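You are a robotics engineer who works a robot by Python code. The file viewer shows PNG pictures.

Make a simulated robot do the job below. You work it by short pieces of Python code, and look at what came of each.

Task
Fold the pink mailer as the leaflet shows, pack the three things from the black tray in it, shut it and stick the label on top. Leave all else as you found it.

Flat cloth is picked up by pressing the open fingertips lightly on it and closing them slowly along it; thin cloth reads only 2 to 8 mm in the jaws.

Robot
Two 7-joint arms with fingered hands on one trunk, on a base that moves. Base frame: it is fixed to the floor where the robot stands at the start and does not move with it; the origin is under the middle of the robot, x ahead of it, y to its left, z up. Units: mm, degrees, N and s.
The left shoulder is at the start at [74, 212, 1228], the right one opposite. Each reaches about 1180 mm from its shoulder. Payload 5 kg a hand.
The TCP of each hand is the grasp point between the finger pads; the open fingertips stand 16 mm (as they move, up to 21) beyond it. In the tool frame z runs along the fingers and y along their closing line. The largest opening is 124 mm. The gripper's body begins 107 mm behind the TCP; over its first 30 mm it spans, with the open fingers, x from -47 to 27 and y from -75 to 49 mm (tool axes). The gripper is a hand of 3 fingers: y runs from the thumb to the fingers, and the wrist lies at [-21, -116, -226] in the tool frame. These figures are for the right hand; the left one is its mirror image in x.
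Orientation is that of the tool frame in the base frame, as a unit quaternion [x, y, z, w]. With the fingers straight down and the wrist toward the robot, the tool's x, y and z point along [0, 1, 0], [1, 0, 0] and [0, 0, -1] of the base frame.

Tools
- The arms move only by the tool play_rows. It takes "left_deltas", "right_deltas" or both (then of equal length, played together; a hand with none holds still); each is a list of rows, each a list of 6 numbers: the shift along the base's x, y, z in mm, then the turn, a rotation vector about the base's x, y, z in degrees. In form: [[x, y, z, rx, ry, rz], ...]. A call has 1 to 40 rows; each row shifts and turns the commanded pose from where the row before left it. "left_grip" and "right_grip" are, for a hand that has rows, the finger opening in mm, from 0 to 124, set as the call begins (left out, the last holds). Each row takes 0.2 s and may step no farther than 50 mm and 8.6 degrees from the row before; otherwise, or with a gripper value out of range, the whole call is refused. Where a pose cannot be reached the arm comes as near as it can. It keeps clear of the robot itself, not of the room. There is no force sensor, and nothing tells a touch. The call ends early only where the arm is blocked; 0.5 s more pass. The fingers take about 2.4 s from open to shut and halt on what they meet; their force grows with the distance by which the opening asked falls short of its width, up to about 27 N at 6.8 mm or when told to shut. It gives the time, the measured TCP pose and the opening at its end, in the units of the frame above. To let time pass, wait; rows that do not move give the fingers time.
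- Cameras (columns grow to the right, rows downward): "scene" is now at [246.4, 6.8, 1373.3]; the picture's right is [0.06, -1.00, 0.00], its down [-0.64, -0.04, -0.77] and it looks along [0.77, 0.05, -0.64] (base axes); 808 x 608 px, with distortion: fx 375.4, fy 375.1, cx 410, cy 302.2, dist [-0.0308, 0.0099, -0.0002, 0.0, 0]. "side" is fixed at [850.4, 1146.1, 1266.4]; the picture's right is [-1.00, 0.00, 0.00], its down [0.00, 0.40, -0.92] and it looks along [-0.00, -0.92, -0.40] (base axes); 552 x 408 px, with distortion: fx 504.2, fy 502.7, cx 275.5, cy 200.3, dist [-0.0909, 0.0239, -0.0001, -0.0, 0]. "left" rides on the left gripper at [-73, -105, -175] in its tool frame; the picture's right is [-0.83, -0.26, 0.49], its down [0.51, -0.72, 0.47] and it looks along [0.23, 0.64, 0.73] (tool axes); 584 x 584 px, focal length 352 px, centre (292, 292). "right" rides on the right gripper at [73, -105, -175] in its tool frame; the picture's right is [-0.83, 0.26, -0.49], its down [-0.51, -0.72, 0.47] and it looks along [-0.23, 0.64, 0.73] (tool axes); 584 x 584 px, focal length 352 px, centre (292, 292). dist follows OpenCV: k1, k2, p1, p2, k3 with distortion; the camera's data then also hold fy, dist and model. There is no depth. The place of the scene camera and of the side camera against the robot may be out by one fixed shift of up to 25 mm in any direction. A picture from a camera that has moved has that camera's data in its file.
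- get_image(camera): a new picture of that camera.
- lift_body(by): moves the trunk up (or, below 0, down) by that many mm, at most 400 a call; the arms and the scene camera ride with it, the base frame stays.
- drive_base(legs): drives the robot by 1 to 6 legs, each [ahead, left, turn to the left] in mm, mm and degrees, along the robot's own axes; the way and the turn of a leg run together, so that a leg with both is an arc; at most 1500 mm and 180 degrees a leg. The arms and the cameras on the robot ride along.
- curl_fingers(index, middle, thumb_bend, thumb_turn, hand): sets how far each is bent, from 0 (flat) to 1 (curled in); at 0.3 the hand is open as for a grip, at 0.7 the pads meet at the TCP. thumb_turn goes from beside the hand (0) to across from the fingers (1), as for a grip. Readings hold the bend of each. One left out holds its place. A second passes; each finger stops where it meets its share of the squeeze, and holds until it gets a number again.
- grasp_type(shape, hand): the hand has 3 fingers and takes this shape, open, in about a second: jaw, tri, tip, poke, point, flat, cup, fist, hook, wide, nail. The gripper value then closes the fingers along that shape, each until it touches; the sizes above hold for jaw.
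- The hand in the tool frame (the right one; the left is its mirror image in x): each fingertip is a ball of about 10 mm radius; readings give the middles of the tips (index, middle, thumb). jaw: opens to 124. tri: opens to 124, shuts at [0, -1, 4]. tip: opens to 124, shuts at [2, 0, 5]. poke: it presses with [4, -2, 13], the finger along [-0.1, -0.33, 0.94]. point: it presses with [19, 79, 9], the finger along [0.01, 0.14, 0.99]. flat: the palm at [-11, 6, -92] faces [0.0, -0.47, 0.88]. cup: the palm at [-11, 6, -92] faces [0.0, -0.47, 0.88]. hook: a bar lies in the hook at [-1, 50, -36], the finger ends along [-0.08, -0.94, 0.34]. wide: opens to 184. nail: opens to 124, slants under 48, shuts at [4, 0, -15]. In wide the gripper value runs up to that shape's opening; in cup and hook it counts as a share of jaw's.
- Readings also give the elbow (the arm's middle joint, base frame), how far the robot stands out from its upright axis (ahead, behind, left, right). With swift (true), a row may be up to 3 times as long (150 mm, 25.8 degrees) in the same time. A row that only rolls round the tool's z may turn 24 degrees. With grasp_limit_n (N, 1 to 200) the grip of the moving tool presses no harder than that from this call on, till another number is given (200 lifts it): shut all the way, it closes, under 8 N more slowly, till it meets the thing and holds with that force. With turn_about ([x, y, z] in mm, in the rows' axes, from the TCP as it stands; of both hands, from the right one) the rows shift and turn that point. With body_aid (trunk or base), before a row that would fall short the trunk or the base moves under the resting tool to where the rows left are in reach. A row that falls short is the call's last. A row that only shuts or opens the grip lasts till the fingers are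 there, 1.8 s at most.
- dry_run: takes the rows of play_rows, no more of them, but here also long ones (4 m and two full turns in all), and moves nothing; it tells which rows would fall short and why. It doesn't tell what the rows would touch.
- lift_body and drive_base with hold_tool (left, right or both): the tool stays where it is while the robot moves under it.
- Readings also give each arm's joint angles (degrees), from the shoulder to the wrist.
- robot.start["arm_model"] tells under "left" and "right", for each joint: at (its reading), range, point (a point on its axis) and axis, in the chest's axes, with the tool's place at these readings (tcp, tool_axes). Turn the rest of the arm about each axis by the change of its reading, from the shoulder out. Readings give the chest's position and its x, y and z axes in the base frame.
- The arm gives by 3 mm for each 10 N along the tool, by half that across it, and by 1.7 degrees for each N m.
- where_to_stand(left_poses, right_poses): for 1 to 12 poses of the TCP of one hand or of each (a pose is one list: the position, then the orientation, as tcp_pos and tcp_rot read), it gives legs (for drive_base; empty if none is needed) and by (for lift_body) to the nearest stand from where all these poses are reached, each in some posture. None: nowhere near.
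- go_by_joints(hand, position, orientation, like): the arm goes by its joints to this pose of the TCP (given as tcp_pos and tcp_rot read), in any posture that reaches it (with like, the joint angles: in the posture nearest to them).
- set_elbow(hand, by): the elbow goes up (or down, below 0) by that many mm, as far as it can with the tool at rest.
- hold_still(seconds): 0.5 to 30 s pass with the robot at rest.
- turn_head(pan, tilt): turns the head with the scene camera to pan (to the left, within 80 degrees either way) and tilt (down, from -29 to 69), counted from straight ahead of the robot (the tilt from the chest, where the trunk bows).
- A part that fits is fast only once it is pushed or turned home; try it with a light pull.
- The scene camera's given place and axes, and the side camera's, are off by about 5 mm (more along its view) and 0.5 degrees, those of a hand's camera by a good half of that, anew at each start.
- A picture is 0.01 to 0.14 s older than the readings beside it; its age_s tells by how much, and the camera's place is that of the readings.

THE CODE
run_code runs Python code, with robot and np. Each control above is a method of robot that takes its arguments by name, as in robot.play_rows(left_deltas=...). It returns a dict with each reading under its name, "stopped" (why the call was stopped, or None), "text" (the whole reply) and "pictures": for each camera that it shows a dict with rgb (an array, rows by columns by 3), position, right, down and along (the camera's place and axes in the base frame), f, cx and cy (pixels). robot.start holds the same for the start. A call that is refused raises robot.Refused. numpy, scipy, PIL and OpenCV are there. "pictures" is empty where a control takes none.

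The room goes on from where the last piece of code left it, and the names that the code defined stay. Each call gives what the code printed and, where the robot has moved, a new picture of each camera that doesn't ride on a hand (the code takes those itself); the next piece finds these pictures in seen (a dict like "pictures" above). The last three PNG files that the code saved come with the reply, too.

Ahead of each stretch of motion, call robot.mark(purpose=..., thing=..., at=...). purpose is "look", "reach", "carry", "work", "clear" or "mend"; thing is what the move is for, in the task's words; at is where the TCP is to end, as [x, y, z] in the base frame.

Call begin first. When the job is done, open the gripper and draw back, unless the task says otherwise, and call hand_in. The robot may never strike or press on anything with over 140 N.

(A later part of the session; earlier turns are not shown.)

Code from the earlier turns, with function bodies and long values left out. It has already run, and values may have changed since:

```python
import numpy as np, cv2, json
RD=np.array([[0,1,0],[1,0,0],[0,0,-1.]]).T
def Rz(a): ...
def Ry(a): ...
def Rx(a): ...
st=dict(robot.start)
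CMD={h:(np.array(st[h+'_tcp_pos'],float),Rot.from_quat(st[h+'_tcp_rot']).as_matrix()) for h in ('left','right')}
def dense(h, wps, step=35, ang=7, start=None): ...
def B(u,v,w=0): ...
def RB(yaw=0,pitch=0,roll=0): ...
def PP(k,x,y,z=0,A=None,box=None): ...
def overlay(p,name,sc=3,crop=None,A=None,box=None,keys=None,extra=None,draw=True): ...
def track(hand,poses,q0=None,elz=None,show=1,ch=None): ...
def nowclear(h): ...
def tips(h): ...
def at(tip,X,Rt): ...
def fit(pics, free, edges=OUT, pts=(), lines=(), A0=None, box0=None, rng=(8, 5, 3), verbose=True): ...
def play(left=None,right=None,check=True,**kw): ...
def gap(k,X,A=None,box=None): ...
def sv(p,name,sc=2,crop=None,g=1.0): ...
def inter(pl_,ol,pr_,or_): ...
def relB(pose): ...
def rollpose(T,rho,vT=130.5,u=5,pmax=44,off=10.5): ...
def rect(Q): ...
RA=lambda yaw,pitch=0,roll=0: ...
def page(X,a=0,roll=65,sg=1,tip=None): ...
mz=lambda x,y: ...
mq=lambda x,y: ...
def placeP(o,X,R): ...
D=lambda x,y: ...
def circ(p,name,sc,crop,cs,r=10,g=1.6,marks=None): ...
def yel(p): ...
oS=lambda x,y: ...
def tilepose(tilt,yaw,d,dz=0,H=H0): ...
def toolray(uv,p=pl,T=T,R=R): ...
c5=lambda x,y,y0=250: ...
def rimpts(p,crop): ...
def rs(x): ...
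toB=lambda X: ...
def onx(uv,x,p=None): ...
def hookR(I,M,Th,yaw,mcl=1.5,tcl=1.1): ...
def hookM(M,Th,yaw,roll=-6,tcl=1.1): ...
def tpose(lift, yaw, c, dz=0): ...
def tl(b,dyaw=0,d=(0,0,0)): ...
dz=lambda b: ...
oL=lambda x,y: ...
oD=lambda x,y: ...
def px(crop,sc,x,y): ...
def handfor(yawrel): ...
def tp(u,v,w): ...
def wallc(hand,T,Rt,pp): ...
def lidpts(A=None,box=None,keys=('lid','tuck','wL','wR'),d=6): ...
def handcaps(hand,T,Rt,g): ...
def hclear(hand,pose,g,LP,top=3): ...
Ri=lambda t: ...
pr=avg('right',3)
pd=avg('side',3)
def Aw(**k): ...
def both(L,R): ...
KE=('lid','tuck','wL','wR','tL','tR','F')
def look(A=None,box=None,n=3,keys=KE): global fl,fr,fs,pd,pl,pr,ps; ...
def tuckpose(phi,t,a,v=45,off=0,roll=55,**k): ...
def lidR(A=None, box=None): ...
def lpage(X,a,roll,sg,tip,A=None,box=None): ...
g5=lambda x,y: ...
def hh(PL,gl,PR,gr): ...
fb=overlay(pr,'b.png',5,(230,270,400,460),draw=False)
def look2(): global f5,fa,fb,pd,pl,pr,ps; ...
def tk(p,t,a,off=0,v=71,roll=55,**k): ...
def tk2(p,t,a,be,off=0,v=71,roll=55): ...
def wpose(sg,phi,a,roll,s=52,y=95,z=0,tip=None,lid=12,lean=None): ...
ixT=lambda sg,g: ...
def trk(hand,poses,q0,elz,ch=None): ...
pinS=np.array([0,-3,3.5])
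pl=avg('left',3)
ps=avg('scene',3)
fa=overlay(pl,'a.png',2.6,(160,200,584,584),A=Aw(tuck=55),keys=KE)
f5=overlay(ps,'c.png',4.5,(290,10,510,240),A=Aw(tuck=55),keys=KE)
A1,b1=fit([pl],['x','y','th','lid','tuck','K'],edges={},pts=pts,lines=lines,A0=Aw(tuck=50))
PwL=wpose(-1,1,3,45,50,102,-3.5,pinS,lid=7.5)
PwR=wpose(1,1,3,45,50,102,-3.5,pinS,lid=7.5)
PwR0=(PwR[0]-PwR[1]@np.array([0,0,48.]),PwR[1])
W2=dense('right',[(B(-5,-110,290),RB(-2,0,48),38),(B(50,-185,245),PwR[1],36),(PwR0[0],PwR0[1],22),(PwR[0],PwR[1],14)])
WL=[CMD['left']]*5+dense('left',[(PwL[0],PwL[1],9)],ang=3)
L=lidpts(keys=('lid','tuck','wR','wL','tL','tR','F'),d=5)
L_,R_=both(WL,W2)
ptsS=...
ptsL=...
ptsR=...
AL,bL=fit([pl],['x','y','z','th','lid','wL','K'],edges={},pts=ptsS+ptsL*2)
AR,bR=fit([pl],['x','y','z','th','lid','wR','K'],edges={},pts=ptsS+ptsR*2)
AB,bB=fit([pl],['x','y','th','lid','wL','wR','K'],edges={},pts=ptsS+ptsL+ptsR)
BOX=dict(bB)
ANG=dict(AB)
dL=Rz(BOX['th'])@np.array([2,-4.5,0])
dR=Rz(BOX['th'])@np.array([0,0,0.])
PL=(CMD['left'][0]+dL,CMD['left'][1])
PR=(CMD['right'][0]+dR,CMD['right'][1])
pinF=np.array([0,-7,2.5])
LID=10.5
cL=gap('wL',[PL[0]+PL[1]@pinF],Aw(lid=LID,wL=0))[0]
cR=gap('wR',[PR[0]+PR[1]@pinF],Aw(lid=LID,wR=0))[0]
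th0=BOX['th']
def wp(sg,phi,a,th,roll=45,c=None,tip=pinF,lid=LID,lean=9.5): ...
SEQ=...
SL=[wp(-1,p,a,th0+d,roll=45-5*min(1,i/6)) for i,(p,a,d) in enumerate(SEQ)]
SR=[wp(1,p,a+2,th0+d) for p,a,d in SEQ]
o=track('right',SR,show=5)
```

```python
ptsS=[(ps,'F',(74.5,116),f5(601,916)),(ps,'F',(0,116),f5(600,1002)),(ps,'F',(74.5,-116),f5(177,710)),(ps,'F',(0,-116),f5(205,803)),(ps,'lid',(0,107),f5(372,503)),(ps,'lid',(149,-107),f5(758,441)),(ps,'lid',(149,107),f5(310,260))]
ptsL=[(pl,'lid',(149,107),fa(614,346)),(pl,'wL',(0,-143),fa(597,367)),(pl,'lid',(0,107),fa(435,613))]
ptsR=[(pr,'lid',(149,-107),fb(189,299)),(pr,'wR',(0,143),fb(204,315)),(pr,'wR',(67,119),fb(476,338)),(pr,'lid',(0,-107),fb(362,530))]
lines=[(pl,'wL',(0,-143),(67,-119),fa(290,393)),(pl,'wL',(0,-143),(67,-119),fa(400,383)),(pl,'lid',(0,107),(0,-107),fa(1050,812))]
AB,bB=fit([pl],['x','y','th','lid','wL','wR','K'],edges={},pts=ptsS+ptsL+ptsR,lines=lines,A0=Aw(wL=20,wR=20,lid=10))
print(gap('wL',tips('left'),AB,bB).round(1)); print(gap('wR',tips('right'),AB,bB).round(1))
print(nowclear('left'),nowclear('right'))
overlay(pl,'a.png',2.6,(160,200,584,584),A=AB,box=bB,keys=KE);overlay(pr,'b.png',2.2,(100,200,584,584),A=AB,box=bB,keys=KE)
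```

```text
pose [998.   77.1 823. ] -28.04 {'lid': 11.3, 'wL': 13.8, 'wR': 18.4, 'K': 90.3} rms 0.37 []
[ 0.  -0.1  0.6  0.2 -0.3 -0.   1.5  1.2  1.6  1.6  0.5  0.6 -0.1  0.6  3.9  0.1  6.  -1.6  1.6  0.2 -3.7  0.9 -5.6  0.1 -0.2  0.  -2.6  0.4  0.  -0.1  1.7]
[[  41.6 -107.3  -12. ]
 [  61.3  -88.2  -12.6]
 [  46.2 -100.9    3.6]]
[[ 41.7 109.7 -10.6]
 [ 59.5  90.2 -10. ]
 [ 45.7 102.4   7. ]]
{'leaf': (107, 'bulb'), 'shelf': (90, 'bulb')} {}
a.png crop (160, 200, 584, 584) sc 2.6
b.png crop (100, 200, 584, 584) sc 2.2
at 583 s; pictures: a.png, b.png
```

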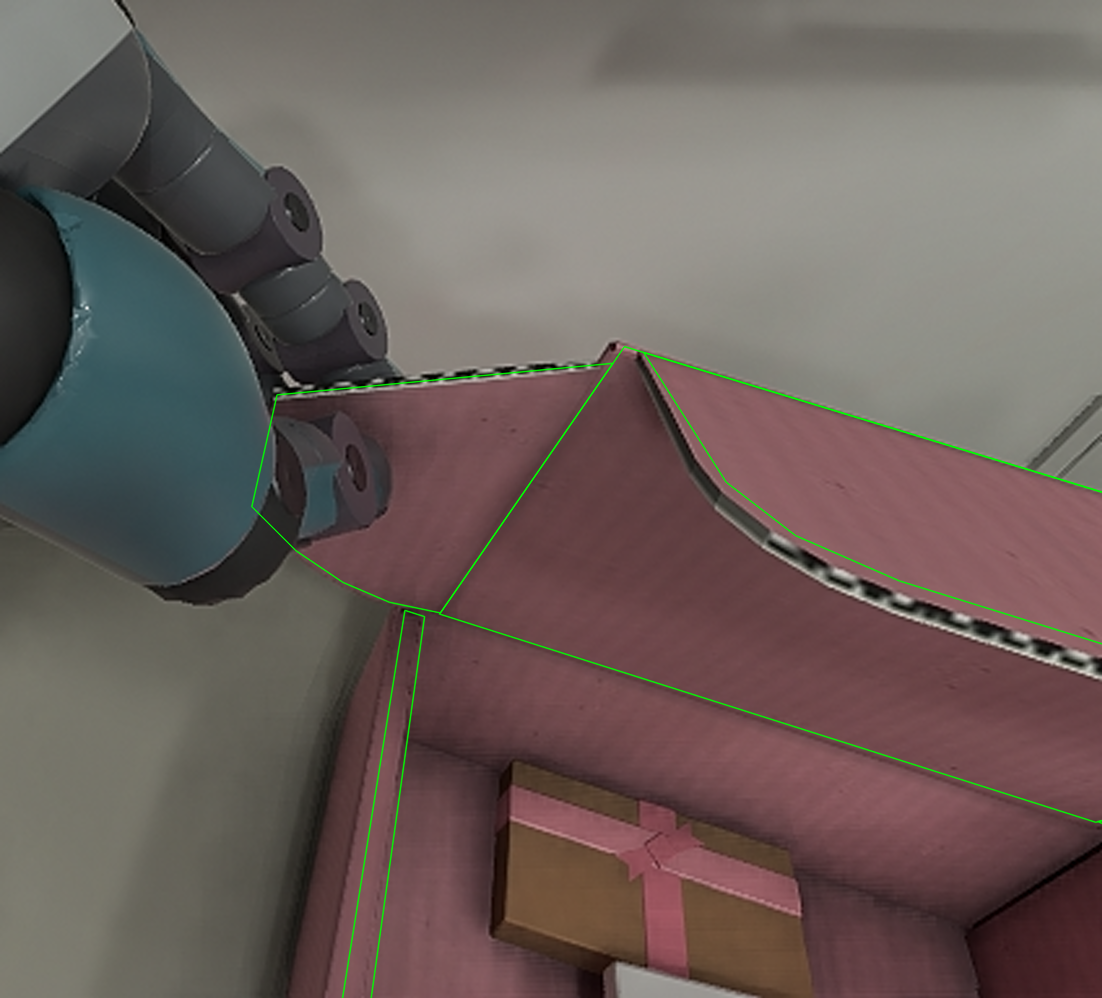

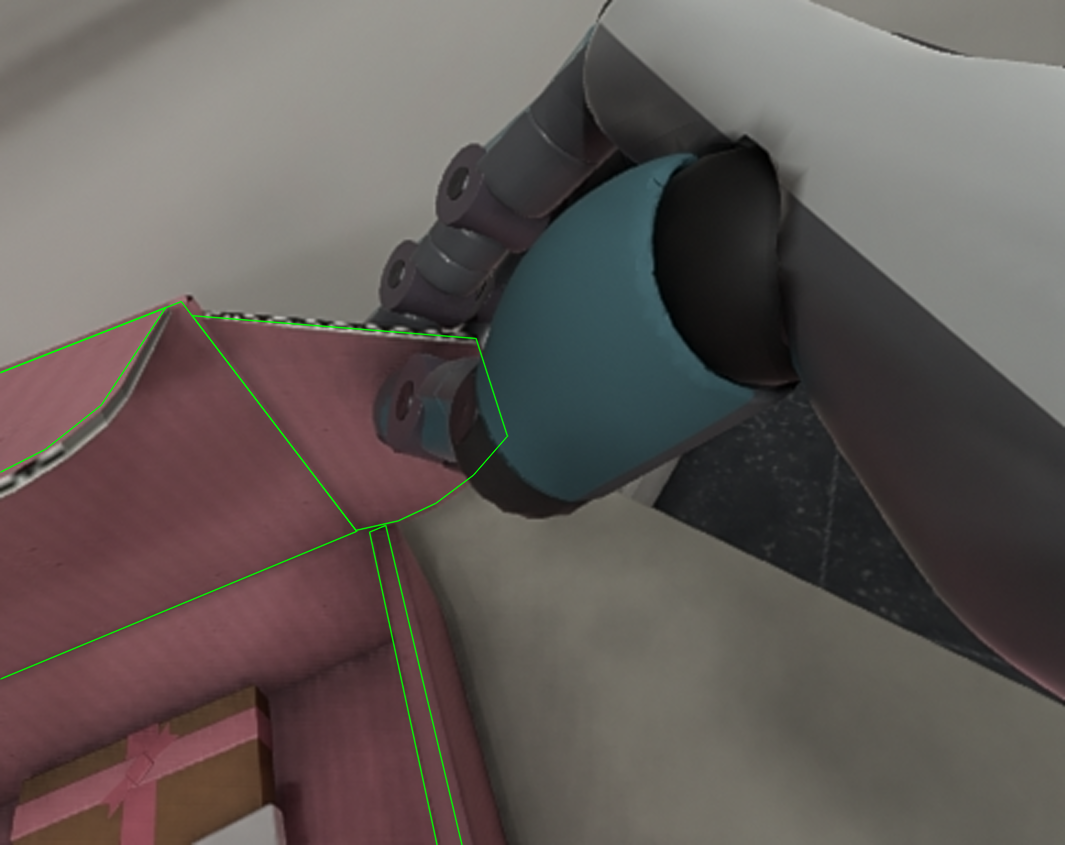

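```python
BOX=dict(bB); BOX['C']=bB['C'].copy(); ANG=dict(AB); ANG['tuck']=62
pin2=np.array([0,-2.5,4.])
LID=11.0; th1=BOX['th']
cL=gap('wL',[CMD['left'][0]+CMD['left'][1]@pin2],Aw(lid=LID,wL=16))[0]; cR=gap('wR',[CMD['right'][0]+CMD['right'][1]@pin2],Aw(lid=LID,wR=18))[0]
print(cL.round(1),cR.round(1),relB(CMD['left']),relB(CMD['right']))
aL0=relB(CMD['left'])[1]; 
cL[2]=cR[2]=-1.5
SEQ=[(24,0),(31,-1.3),(38,-2.6),(45,-3.9),(52,-5.2),(58,-6.4)]
SL=[wp(-1,p,np.interp(i,[0,5],[29,30]),th1+d,roll=40,tip=pin2,lid=LID) for i,(p,d) in enumerate(SEQ)]; SR=[wp(1,p,np.interp(i,[0,5],[33,31]),th1+d,tip=pin2,lid=LID) for i,(p,d) in enumerate(SEQ)]
print((SL[0][0]-CMD['left'][0]).round(1),(SR[0][0]-CMD['right'][0]).round(1))
o=track('left',SL,show=3); o=track('right',SR,show=5)
r=play(left=SL,right=SR)
print(st['left_fingertips'],st['right_fingertips'])
look2()
```

```text
[  46.7 -100.2   -4.7] [ 47.1 101.6  -0. ] (array([ 49.1, 156.7, 174.2]), array([ 29.2,  -8.2, -45.6])) (array([  42.5, -155.5,  174.2]), array([-33.5,  -8. ,  50.1]))
[-9.4  1.7 -1.8] [-2.3  2.5 -0.7]
0 [1106.  194.  995.] [  93.   49. -114.   86.  -17.    1.  158.] 0.0 [ 636.  573. 1332.] {'leaf': (107, 'bulb'), 'shelf': (93, 'bulb')}
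3 [1097.  186.  993.] [  91.   49. -112.   86.  -18.    4.  156.] 0.0 [ 635.  574. 1324.] {'leaf': (103, 'bulb'), 'shelf': (96, 'bulb')}
5 [1091.  179.  991.] [  91.   49. -111.   85.  -19.    6.  155.] 0.0 [ 635.  573. 1320.] {'leaf': (101, 'bulb'), 'shelf': (97, 'bulb')}
0 [960. -78. 997.] [ 21.  20. -36. 120. -29. -82. 113.] 0.0 [ 441. -339.  939.] {}
5 [936. -46. 992.] [ 23.  18. -42. 120. -35. -89. 117.] 0.0 [ 450. -317.  935.] {}
left tcp [1093.2  185.7  994.2] err [2.1 6.9 2.9] [-0.1 -0.1  0.8] grip 0.0 elbow [633.8, 573.8, 1325.2] q [91.2, 49.5, -112.1, 85.4, -12.9, 5.4, 150.3]
right tcp [932.8 -52.2 993.6] err [-3.1 -5.9  1.2] [ 0.  -0.4 -0.5] grip 0.0 elbow [431.0, -301.1, 926.0] q [19.9, 15.9, -39.2, 120.2, -37.5, -87.4, 114.5]
[[-6.4, 8.0, 5.0], [15.4, 5.3, 2.8], [0.1, -10.3, 3.9]] [[7.6, 6.0, 5.6], [-16.1, 1.2, 3.3], [2.5, -13.3, 2.8]]
a.png crop (160, 200, 584, 584) sc 2.6
c.png crop (290, 10, 510, 240) sc 4.5
b.png crop (100, 200, 584, 584) sc 2.2
at 584 s; pictures: scene, side, a.png, c.png, b.png
```

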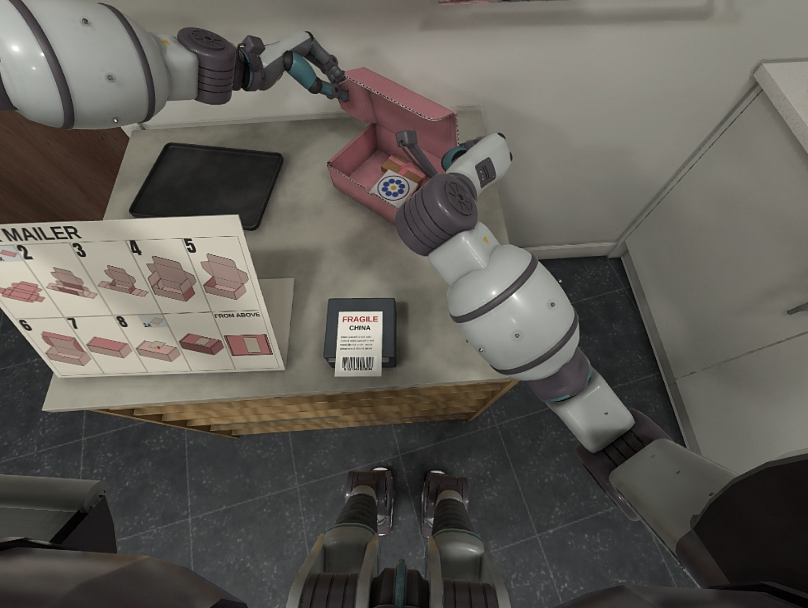

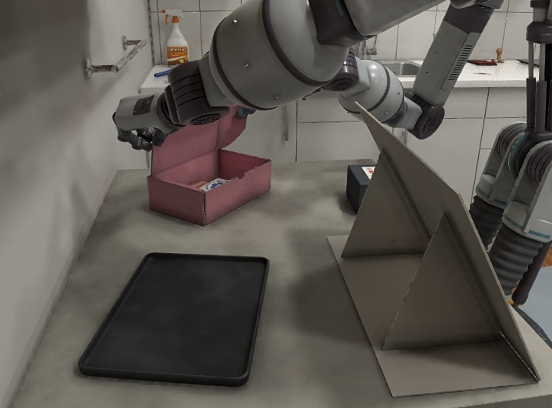

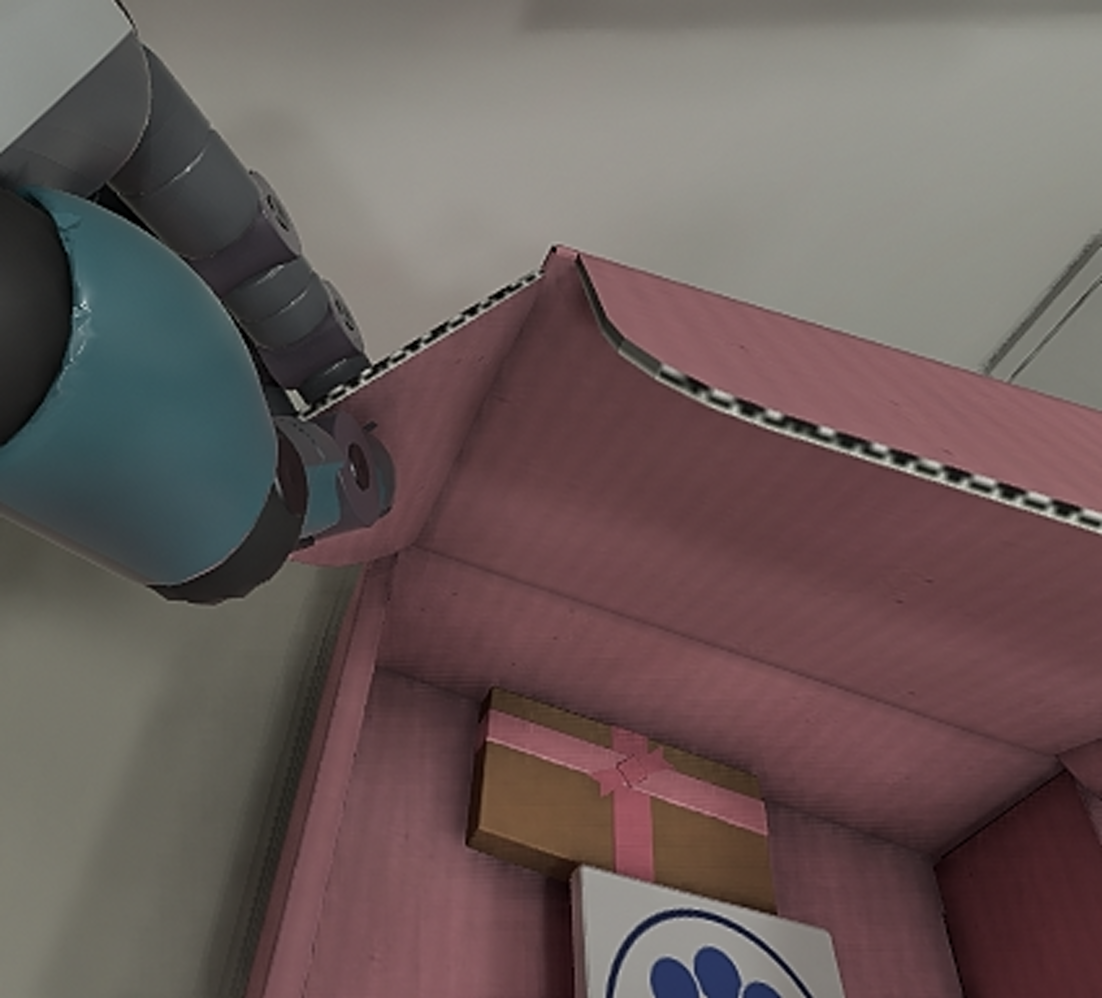

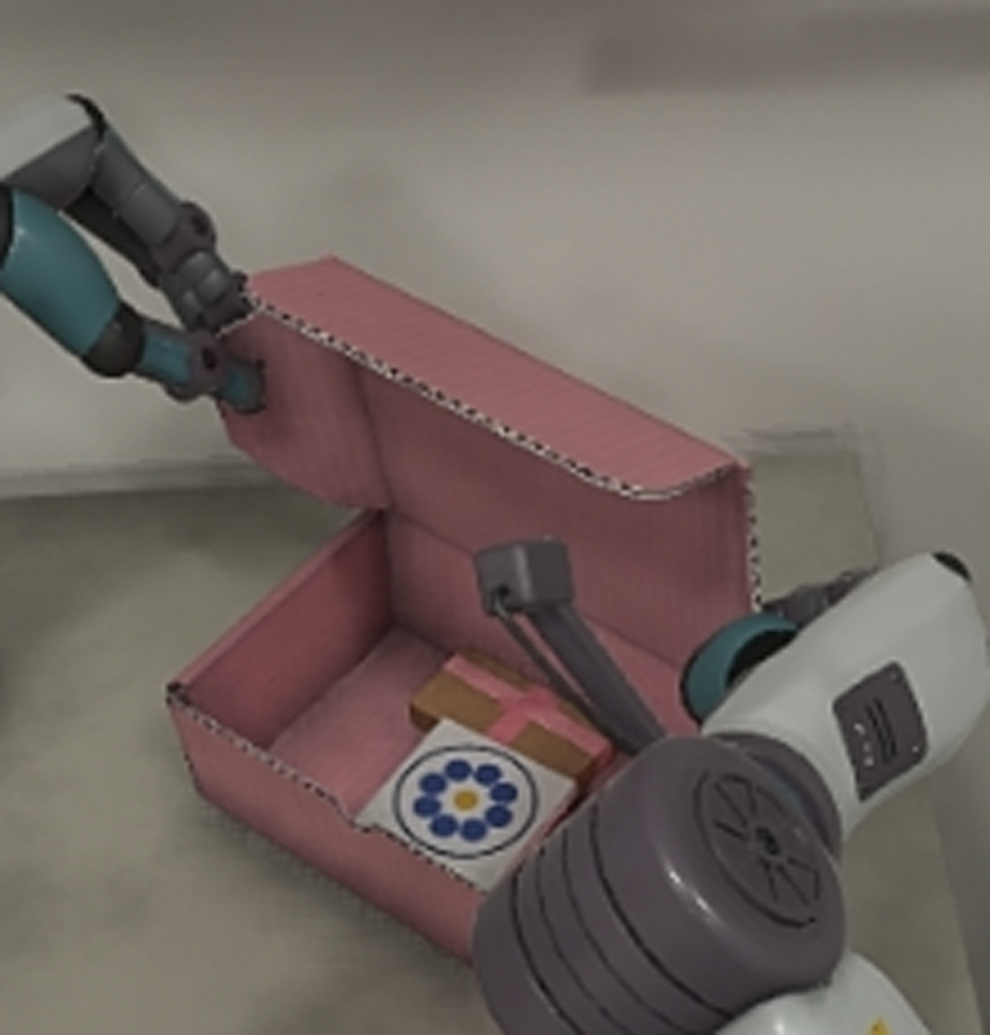

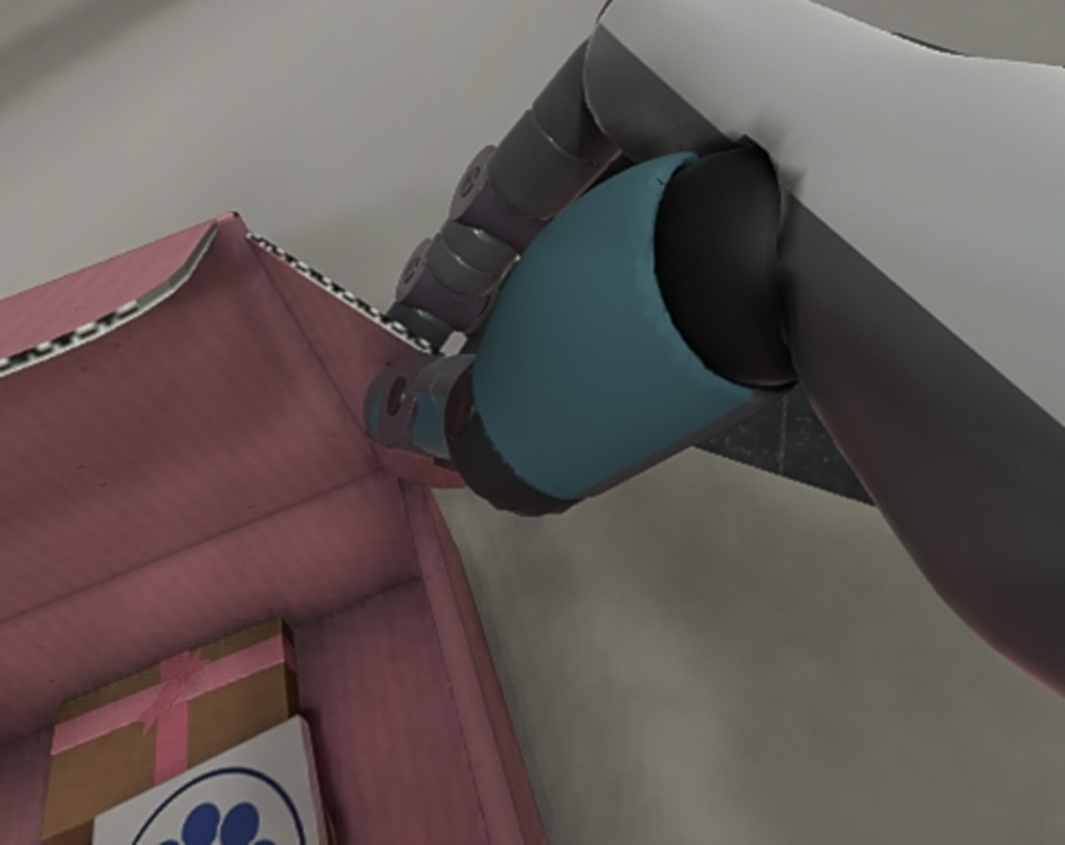

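```python
ptsS=[(ps,'F',(74.5,-116),f5(168,700)),(ps,'F',(0,-116),f5(197,793)),(ps,'lid',(0,107),f5(392,507)),(ps,'lid',(149,-107),f5(749,467)),(ps,'lid',(149,107),f5(331,257))]
ptsL=[(pl,'lid',(149,107),fa(559,248)),(pl,'wL',(0,-143),fa(545,272)),(pl,'wL',(67,-119),fa(303,413)),(pl,'lid',(0,107),fa(415,547)),(pl,'lid',(0,-107),fa(1057,753))]
ptsR=[(pr,'lid',(149,-107),fb(234,214)),(pr,'wR',(0,143),fb(248,236)),(pr,'wR',(67,119),fb(438,352)),(pr,'lid',(0,-107),fb(386,471))]
AB,bB=fit([pl],['x','y','z','th','lid','wL','wR','K'],edges={},pts=ptsS+ptsL+ptsR,A0=Aw(wL=50,wR=50,lid=10),box0=dict(BOX,th=-34))
print(gap('wL',tips('left'),AB,bB).round(1)); print(gap('wR',tips('right'),AB,bB).round(1))
AL,bL=fit([pl],['x','y','z','th','lid','wL','K'],edges={},pts=ptsS+ptsL*2,A0=AB,box0=bB,verbose=False); print(AL['wL'],AL['lid']+AL['K']-90,gap('wL',tips('left'),AL,bL).round(1))
AR,bR=fit([pl],['x','y','z','th','lid','wR','K'],edges={},pts=ptsS+ptsR*2,A0=AB,box0=bB,verbose=False); print(AR['wR'],AR['lid']+AR['K']-90,gap('wR',tips('right'),AR,bR).round(1))
sv(ps,'b.png',6,(310,285,410,390),1.0)
```

```text
pose [990.2  81.  821. ] -33.73 {'lid': 10.5, 'wL': 42.0, 'wR': 46.1, 'K': 89.1} rms 0.69 []
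[  0.3   0.4   2.    1.7   1.3   2.    1.6   0.6   0.7   0.5   0.3  -0.7   2.4  -3.  -12.    0.4   0.1   0.   -2.1   0.3  -0.3   0.7  -2.6  -2.5  16.5   0.5
  -0.9  -0. ]
[[  40.5 -106.1   -6.3]
 [  58.8  -93.7   -7.3]
 [  49.8 -102.7   10.5]]
[[ 39.3 106.8  -5.1]
 [ 58.3  91.7  -4.9]
 [ 49.3 105.2  12.3]]
41.122294555625885 10.258720276362439 [[  39.3 -104.9   -6.6]
 [  57.6  -92.7   -7.3]
 [  48.3 -101.7   10.3]]
49.11689185047686 6.102236083327412 [[ 53.3 118.3  -1.7]
 [ 71.4 102.2  -3.7]
 [ 64.8 115.4  14.7]]
at 584 s; pictures: b.png
```

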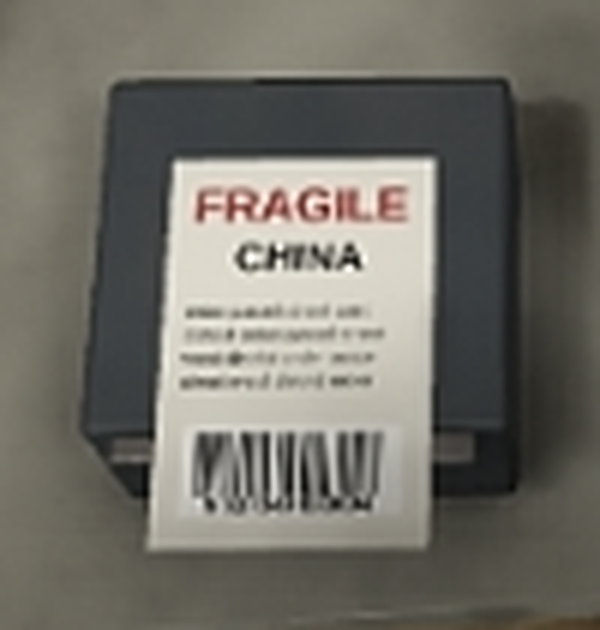

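```python
ptsL=[p for p in ptsL if p[2]!=(67,-119)]; ptsR=[p for p in ptsR if p[2]!=(67,119)]
lines=[(pl,'wL',(0,-143),(67,-119),fa(310,409)),(pl,'wL',(0,-143),(67,-119),fa(400,356)),(pr,'wR',(0,143),(67,119),fb(430,347)),(pr,'wR',(0,143),(67,119),fb(350,299))]
AB,bB=fit([pl],['x','y','z','th','lid','wL','wR','K'],edges={},pts=ptsS+ptsL+ptsR,lines=lines,A0=Aw(wL=50,wR=50,lid=10),box0=dict(BOX,th=-34))
print(gap('wL',tips('left'),AB,bB).round(1)); print(gap('wR',tips('right'),AB,bB).round(1))
overlay(pl,'a.png',2.6,(160,200,584,584),A=AB,box=bB,keys=KE);overlay(pr,'b.png',2.2,(100,200,584,584),A=AB,box=bB,keys=KE)
```

```text
pose [990.   81.3 821.9] -33.85 {'lid': 11.2, 'wL': 44.4, 'wR': 49.1, 'K': 89.2} rms 0.57 []
[ 0.   0.1  1.8  1.5  1.2  1.7  0.8  1.2 -0.1  0.8  0.4  0.7  2.5 -1.7  0.3 -0.3 -1.   0.7 -0.6  2.4 -2.9 -0.8 -1.   0.  -0.   0.1  0.  -0. ]
[[  39.1 -105.4   -8.9]
 [  57.4  -93.2  -10.6]
 [  49.1 -102.3    7.5]]
[[ 37.5 106.1  -8.6]
 [ 56.6  91.1  -9.2]
 [ 48.5 104.7   8.3]]
a.png crop (160, 200, 584, 584) sc 2.6
b.png crop (100, 200, 584, 584) sc 2.2
at 584 s; pictures: a.png, b.png
```

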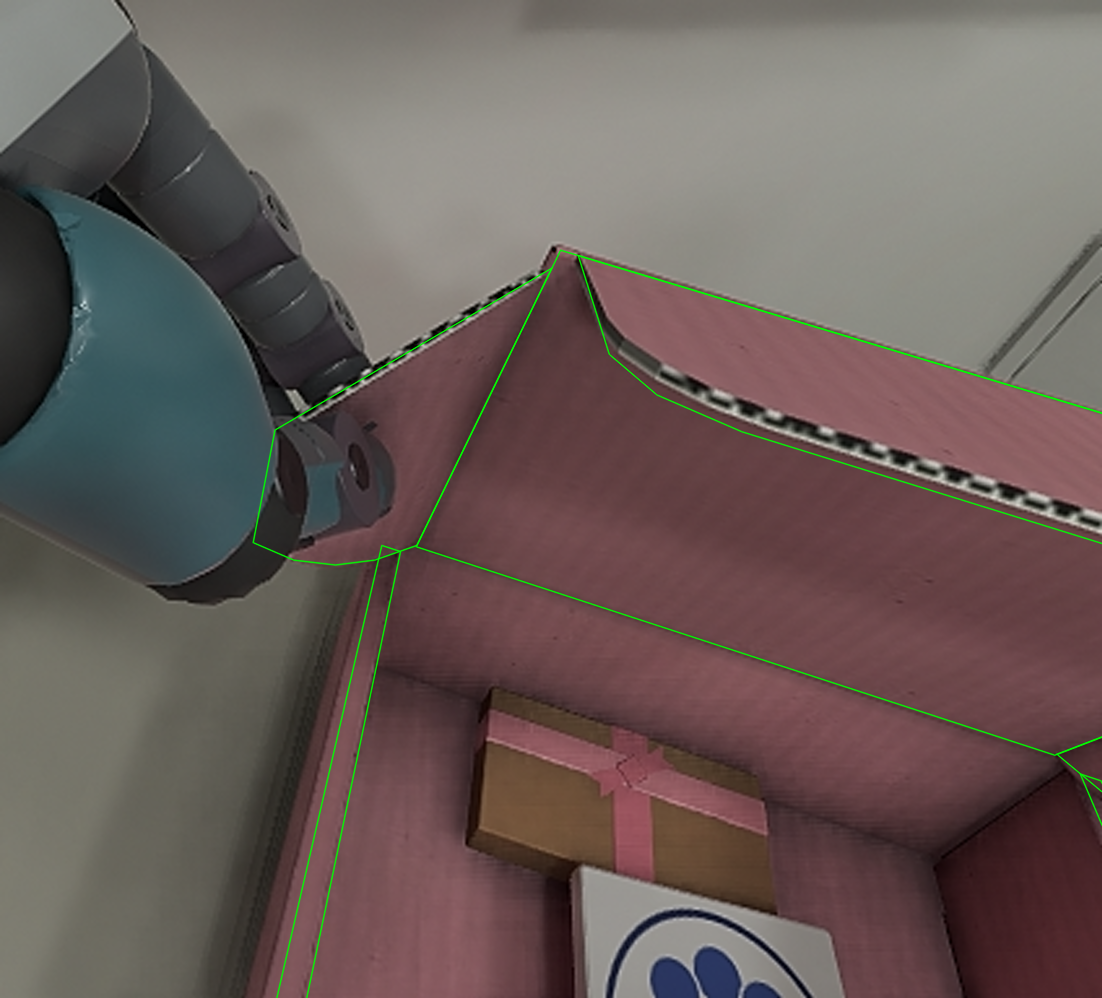

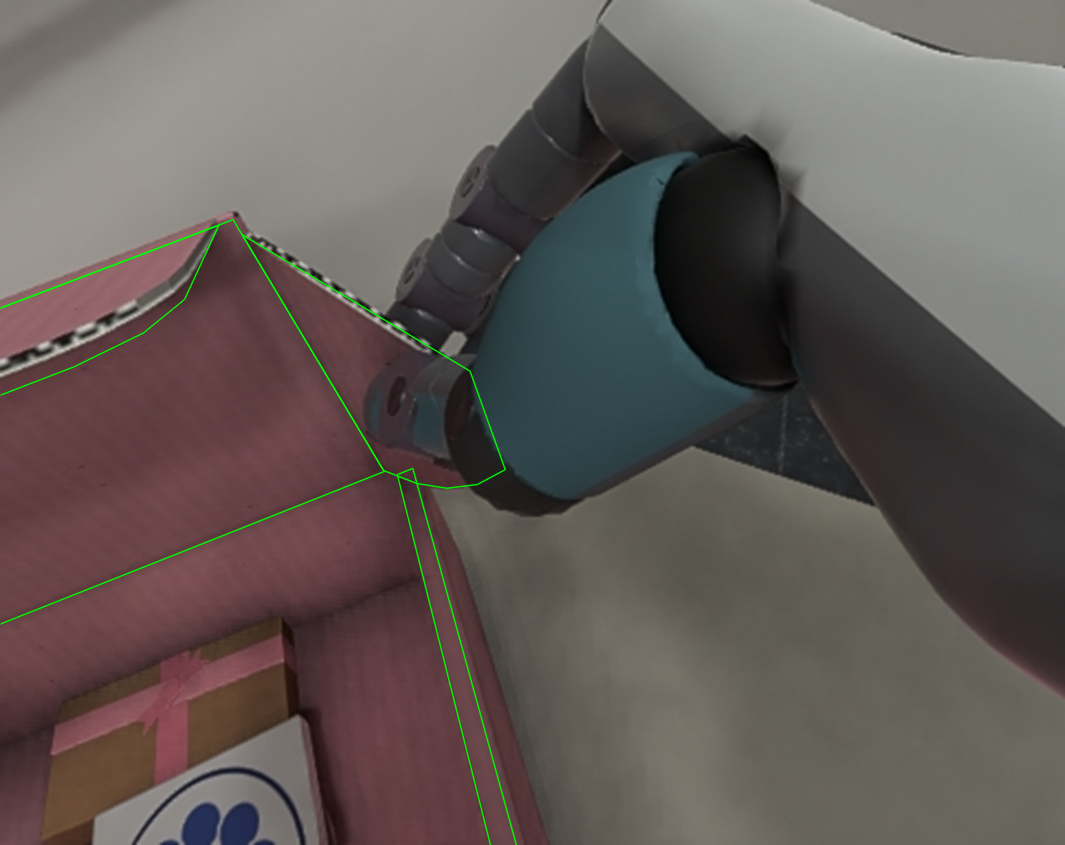

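```python
BOX=dict(bB); BOX['C']=bB['C'].copy(); ANG=dict(AB); ANG['tuck']=60
th2=BOX['th']; LID=11.2
def ixg(sg,g): return np.array([8.3*sg,7.5+min(g,6)*.5+max(g-6,0)*.55,5.0])
G=[5,15,26,36,46,55,55,55,55,55,55]; PHI=[55,58,61,65,69,73,79,85,90,95,99]
def p2(sg,phi,g,th,a,roll,lid=LID,lean=9.5,s=None):
    s=np.interp(phi,[55,99],[38.3,31.5]) if s is None else s
    return wp(sg,phi,a,th,roll,c=(s,105.8*sg,-10.0),tip=ixg(sg,g),lid=lid,lean=lean)
TH=th2+np.interp(PHI,[61,99],[0,-4.5])
SL=[p2(-1,p,g,t,np.interp(p,[55,99],[29.5,28]),40) for p,g,t in zip(PHI,G,TH)]
SR=[p2(1,p,g,t,np.interp(p,[55,99],[31,30]),45) for p,g,t in zip(PHI,G,TH)]
print((SL[0][0]-CMD['left'][0]).round(1),(SR[0][0]-CMD['right'][0]).round(1))
DL=[p2(-1,99,55,TH[-1],28,40,lid=l) for l in (20,30,42)]; DR=[p2(1,99,55,TH[-1],30,45,lid=l) for l in (20,30,42)]
ol=track('left',SL+DL,show=2); orr=track('right',SR+DR,show=3)
print(inter(DL[-1],ol[-1],DR[-1],orr[-1]),hh(DL[-1],55,DR[-1],55))
for i,(phi,lid) in ((5,(73,LID)),(10,(99,LID)),(13,(99,42))):
    L=lidpts(Aw(wL=phi,wR=phi,lid=lid),dict(BOX,th=TH[min(i,10)]),keys=('lid','tuck','wR','wL','tL','tR','F'),d=4)
    print(hclear('left',(SL+DL)[i],55,L,4)); print(hclear('right',(SR+DR)[i],55,L,4))
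```

```text
[-5.7  7.8  0.8] [-6.6 -0.3 -1.1]
0 [1085.  187.  992.] [  91.   50. -112.   86.  -13.    6.  150.] 0.0 [ 630.  578. 1325.] {'leaf': (100, 'bulb'), 'shelf': (99, 'bulb')}
2 [1070.  186.  990.] [  91.   51. -113.   89.  -13.    5.  149.] 0.0 [ 622.  586. 1325.] {'leaf': (91, 'bulb'), 'shelf': (109, 'bulb')}
4 [1057.  183.  988.] [  91.   52. -112.   90.  -14.    5.  149.] 0.0 [ 616.  591. 1324.] {'leaf': (85, 'bulb'), 'shelf': (116, 'bulb')}
6 [1049.  179.  987.] [  90.   52. -112.   91.  -14.    6.  148.] 0.0 [ 615.  592. 1322.] {'leaf': (83, 'bulb'), 'shelf': (119, 'bulb')}
8 [1047.  173.  987.] [  90.   52. -112.   90.  -14.    7.  147.] 0.0 [ 617.  589. 1321.] {'leaf': (84, 'bulb'), 'shelf': (117, 'bulb')}
10 [1046.  168.  987.] [  90.   52. -111.   90.  -15.    8.  147.] 0.0 [ 620.  587. 1320.] {'leaf': (86, 'bulb'), 'shelf': (115, 'bulb')}
12 [1023.  186.  965.] [  86.   54. -109.   91.  -14.    9.  143.] 0.0 [ 599.  602. 1304.] {'leaf': (58, 'bulb')}
13 [1012.  195.  947.] [  83.   55. -106.   91.  -13.    9.  140.] 0.0 [ 588.  607. 1289.] {'leaf': (39, 'bulb')}
0 [929. -47. 991.] [ 20.  16. -40. 120. -37. -87. 114.] 0.0 [ 429. -303.  926.] {}
3 [922. -24. 988.] [ 20.  15. -42. 120. -39. -89. 116.] 0.0 [ 434. -292.  925.] {}
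6 [917.  -5. 986.] [ 21.  13. -45. 118. -41. -92. 117.] 0.0 [ 442. -277.  924.] {'disp': (108, 'bulb')}
9 [919.   6. 986.] [ 23.  12. -46. 117. -42. -94. 118.] 0.0 [ 450. -265.  925.] {'disp': (99, 'bulb')}
12 [897.  26. 964.] [ 22.  12. -50. 116. -45. -95. 122.] 0.0 [ 443. -262.  922.] {'disp': (78, 'bulb')}
13 [886.  34. 946.] [ 21.  12. -52. 115. -45. -95. 124.] 0.0 [ 437. -264.  921.] {'leaf': (117, 'wrist'), 'disp': (65, 'bulb')}
(114, 'thumb', 'thumb') (142, 'th3', 'th3')
[(-1.7, 'ix3', 'wL'), (11.1, 'mid3', 'wL'), (11.6, 'ix2', 'wL'), (24.4, 'mid2', 'wL')]
[(-1.7, 'ix3', 'wR'), (9.7, 'mid3', 'wR'), (12.4, 'ix2', 'wR'), (23.8, 'mid2', 'wR')]
[(-1.7, 'ix3', 'wL'), (12.4, 'ix2', 'wL'), (15.9, 'mid3', 'wL'), (21.7, 'ix3', 'lid')]
[(-1.6, 'ix3', 'wR'), (13.9, 'ix2', 'wR'), (14.4, 'mid3', 'wR'), (21.7, 'ix3', 'lid')]
[(-1.7, 'ix3', 'wL'), (11.0, 'ix2', 'wL'), (16.9, 'mid3', 'wL'), (18.3, 'ix2', 'lid')]
[(-1.7, 'ix3', 'wR'), (12.5, 'ix2', 'wR'), (15.5, 'mid3', 'wR'), (20.5, 'ix2', 'lid')]
at 584 s; pictures: none, as the robot has not moved
```

```python
robot.mark(purpose='work',thing="fold the lid's two wings in",at=list(map(float,SR[-1][0])))
r=play(left=SL,right=SR,lg=55,rg=55)
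print(st['left_fingertips'],st['right_fingertips'],nowclear('left'),nowclear('right'))
look2()
```

```text
left tcp [1046.5  167.1  986. ] err [ 0.6 -1.1 -0.9] [ 0.1  0.1 -0.1] grip 52.4 elbow [621.5, 589.4, 1320.0] q [90.4, 51.6, -111.9, 89.7, -14.1, 8.5, 146.7]
right tcp [920.    6.1 985.2] err [ 0.4 -1.6 -0.9] [ 0.2 -0.2  0.1] grip 55.0 elbow [435.7, -251.3, 916.7] q [20.5, 9.6, -43.8, 116.8, -44.3, -91.5, 116.1]
[[-8.2, 37.2, 5.5], [17.0, 37.5, 5.4], [-0.4, -38.3, 5.1]] [[8.7, 37.4, 5.0], [-16.0, 37.5, 4.7], [0.0, -39.4, 3.6]] {'leaf': (86, 'bulb'), 'shelf': (115, 'bulb')} {'disp': (92, 'bulb')}
a.png crop (160, 200, 584, 584) sc 2.6
c.png crop (290, 10, 510, 240) sc 4.5
b.png crop (100, 200, 584, 584) sc 2.2
at 587 s; pictures: scene, side, a.png, c.png, b.png
```

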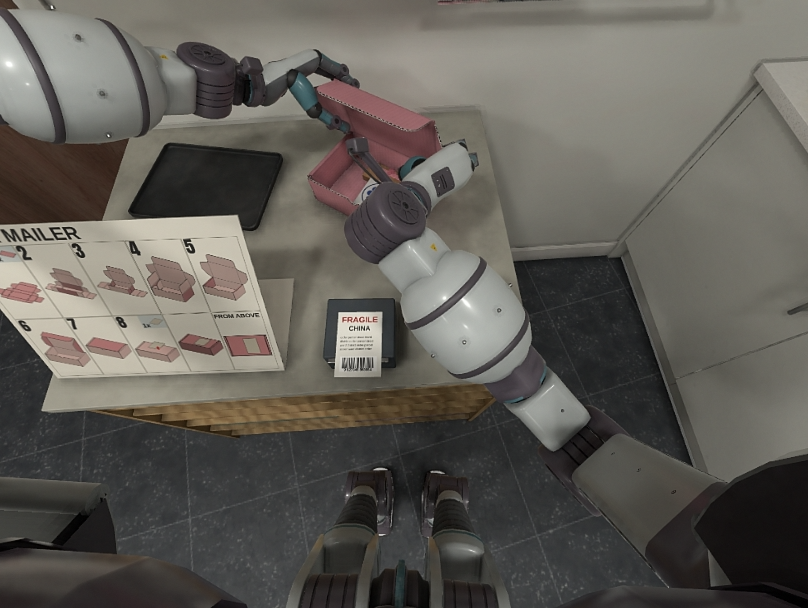

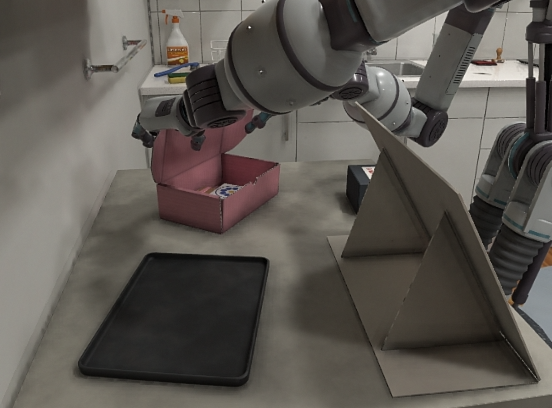

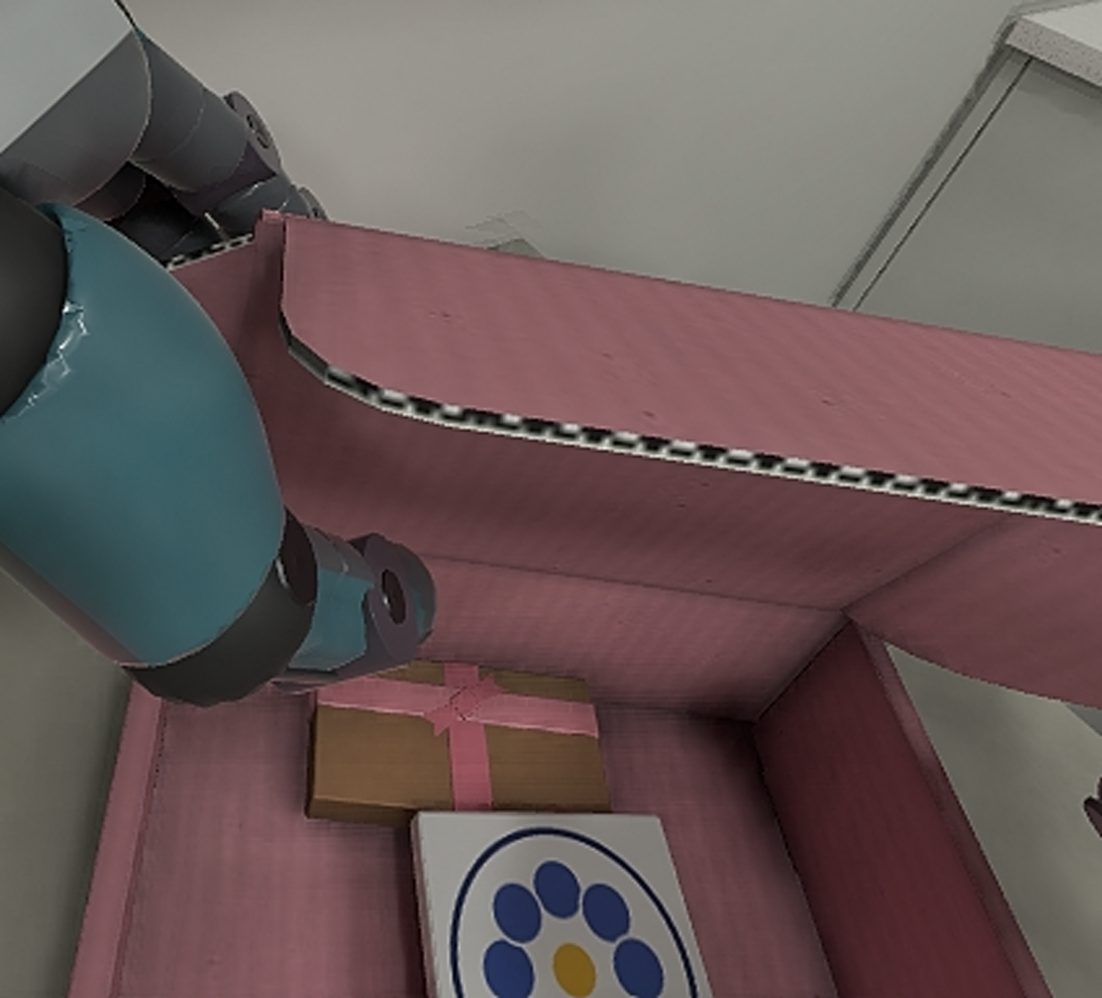

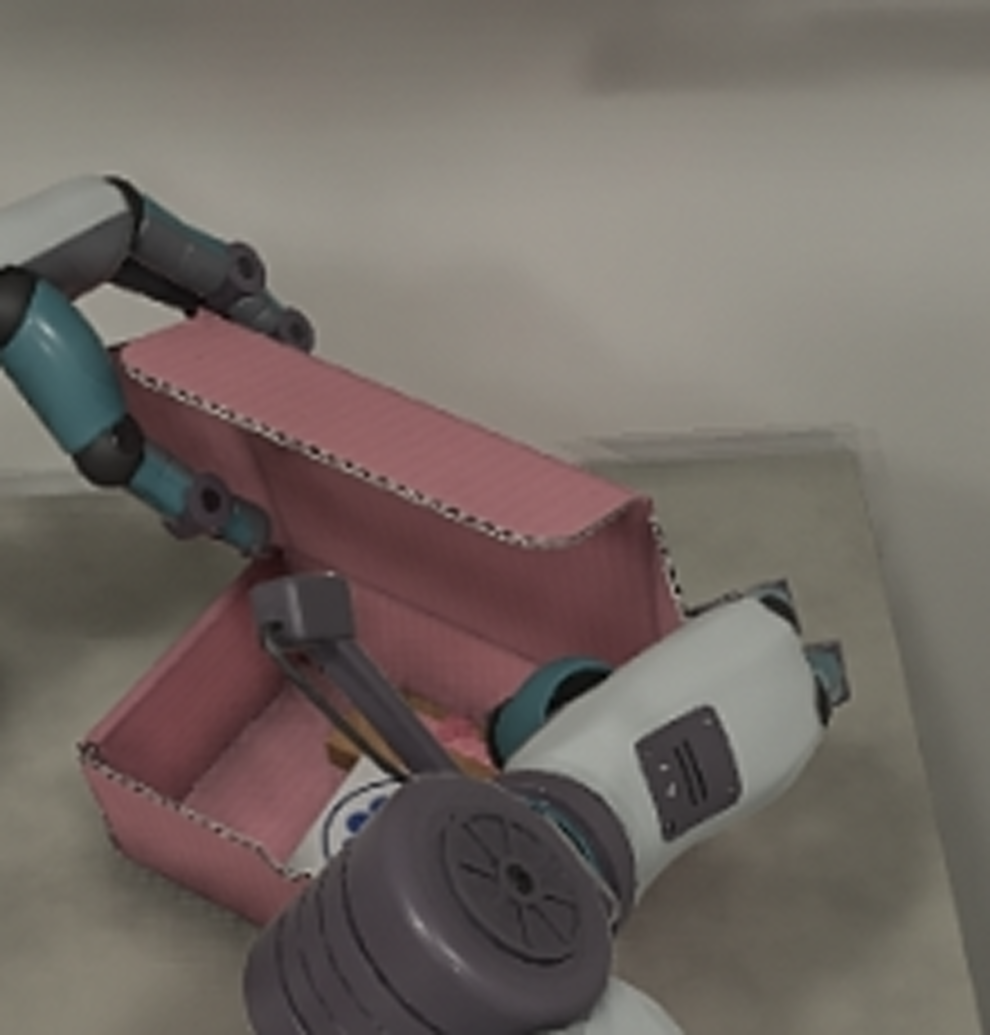

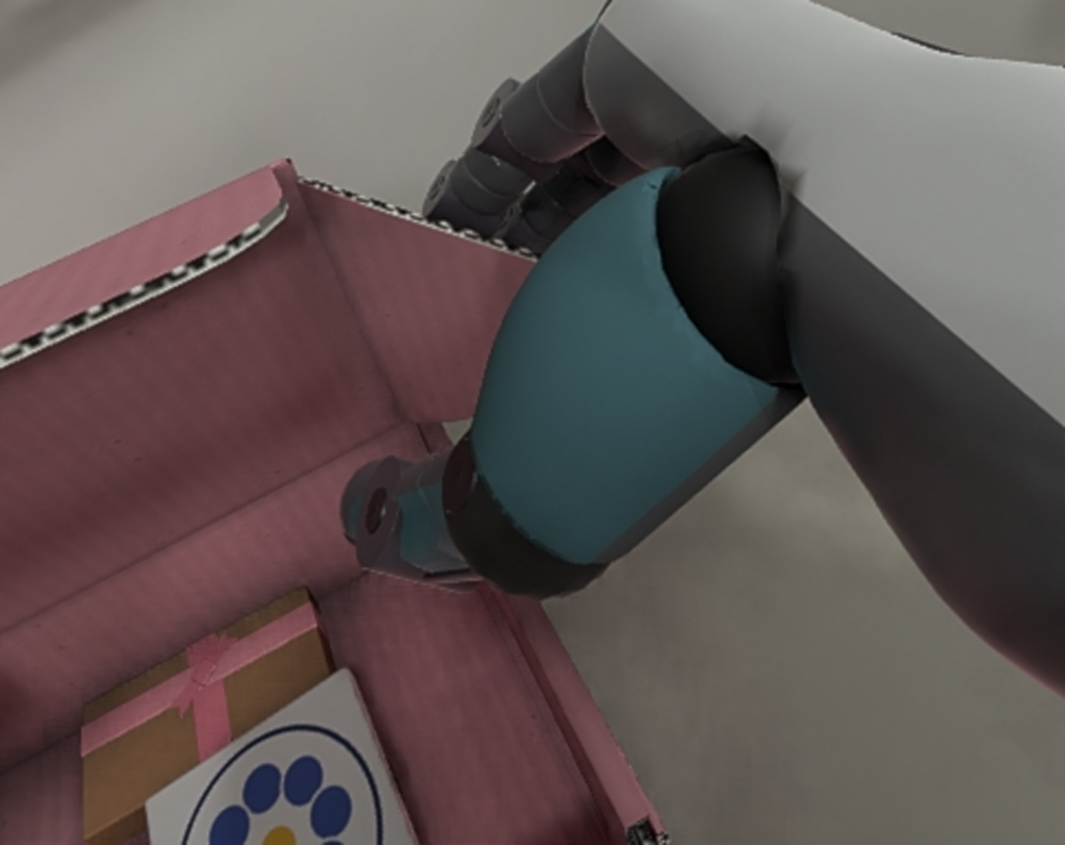

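```python
fd=overlay(pd,'c.png',6,(120,90,300,245),draw=False)
ptsS=[(ps,'F',(74.5,-116),f5(82,757)),(ps,'F',(0,-116),f5(117,848)),(ps,'lid',(149,-107),f5(652,498)),(ps,'lid',(149,107),f5(199,313))]
ptsL=[(pl,'lid',(149,107),fa(266,213)),(pl,'wL',(0,-143),fa(254,237)),(pl,'lid',(0,-107),fa(846,609))]
ptsR=[(pr,'lid',(149,-107),fb(286,161)),(pr,'wR',(0,143),fb(298,180)),(pr,'lid',(0,-107),fb(408,423))]
lines=[(pl,'wL',(0,-143),(67,-119),fa(172,265)),(pr,'wR',(0,143),(67,119),fb(530,253)),(pr,'wR',(0,143),(67,119),fb(420,218)),(pl,'lid',(0,107),(0,-107),fa(440,558)),(pr,'lid',(0,107),(0,-107),fb(20,626)),(pl,'lid',(149,107),(149,-107),fa(1090,355)),(pl,'tuck',(70,85),(70,-85),fa(600,440))]
AB,bB=fit([pl],['x','y','z','th','lid','wL','wR','K','tuck'],edges={},pts=ptsS+ptsL+ptsR,lines=lines,A0=Aw(wL=30,wR=30,lid=14),box0=dict(BOX,th=-33,C=np.array([950,110,823.])))
print(gap('wL',tips('left'),AB,bB).round(1),gap('lid',tips('left'),AB,bB).round(1)); print(gap('wR',tips('right'),AB,bB).round(1))
overlay(pl,'a.png',1.9,(0,100,584,584),A=AB,box=bB,keys=KE);overlay(pr,'b.png',1.9,(0,100,584,584),A=AB,box=bB,keys=KE);overlay(pd,'c.png',6,(120,90,300,245),A=AB,box=bB,keys=KE)
```

```text
c.png crop (120, 90, 300, 245) sc 6
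pose [966.8 117.3 824.3] -28.33 {'lid': 10.7, 'wL': 19.7, 'wR': 40.4, 'K': 92.3, 'tuck': 58.3} rms 0.67 []
[-0.7 -0.5  1.3  0.7 -1.2  1.5 -0.8  0.5  0.5  0.8  3.7 -0.7 -0.5  0.3  0.4  1.1 -1.8 -0.4 -1.1  0.8  0.   0.1 -0.2  0.3  0.1  1.1 -0. ]
[[-32.3 -89.7 -21.7]
 [-13.  -73.5 -21.3]
 [-23.9 -90.4  53.8]] [[ 89.7  83.9 -31.3]
 [ 73.5 102.  -24.5]
 [ 90.4  66.3  42.6]]
[[ 26.6  99.2 -14.3]
 [ 45.2  83.  -14.1]
 [ 34.7  96.9  62.5]]
a.png crop (0, 100, 584, 584) sc 1.9
b.png crop (0, 100, 584, 584) sc 1.9
c.png crop (120, 90, 300, 245) sc 6
at 587 s; pictures: a.png, b.png, c.png
```

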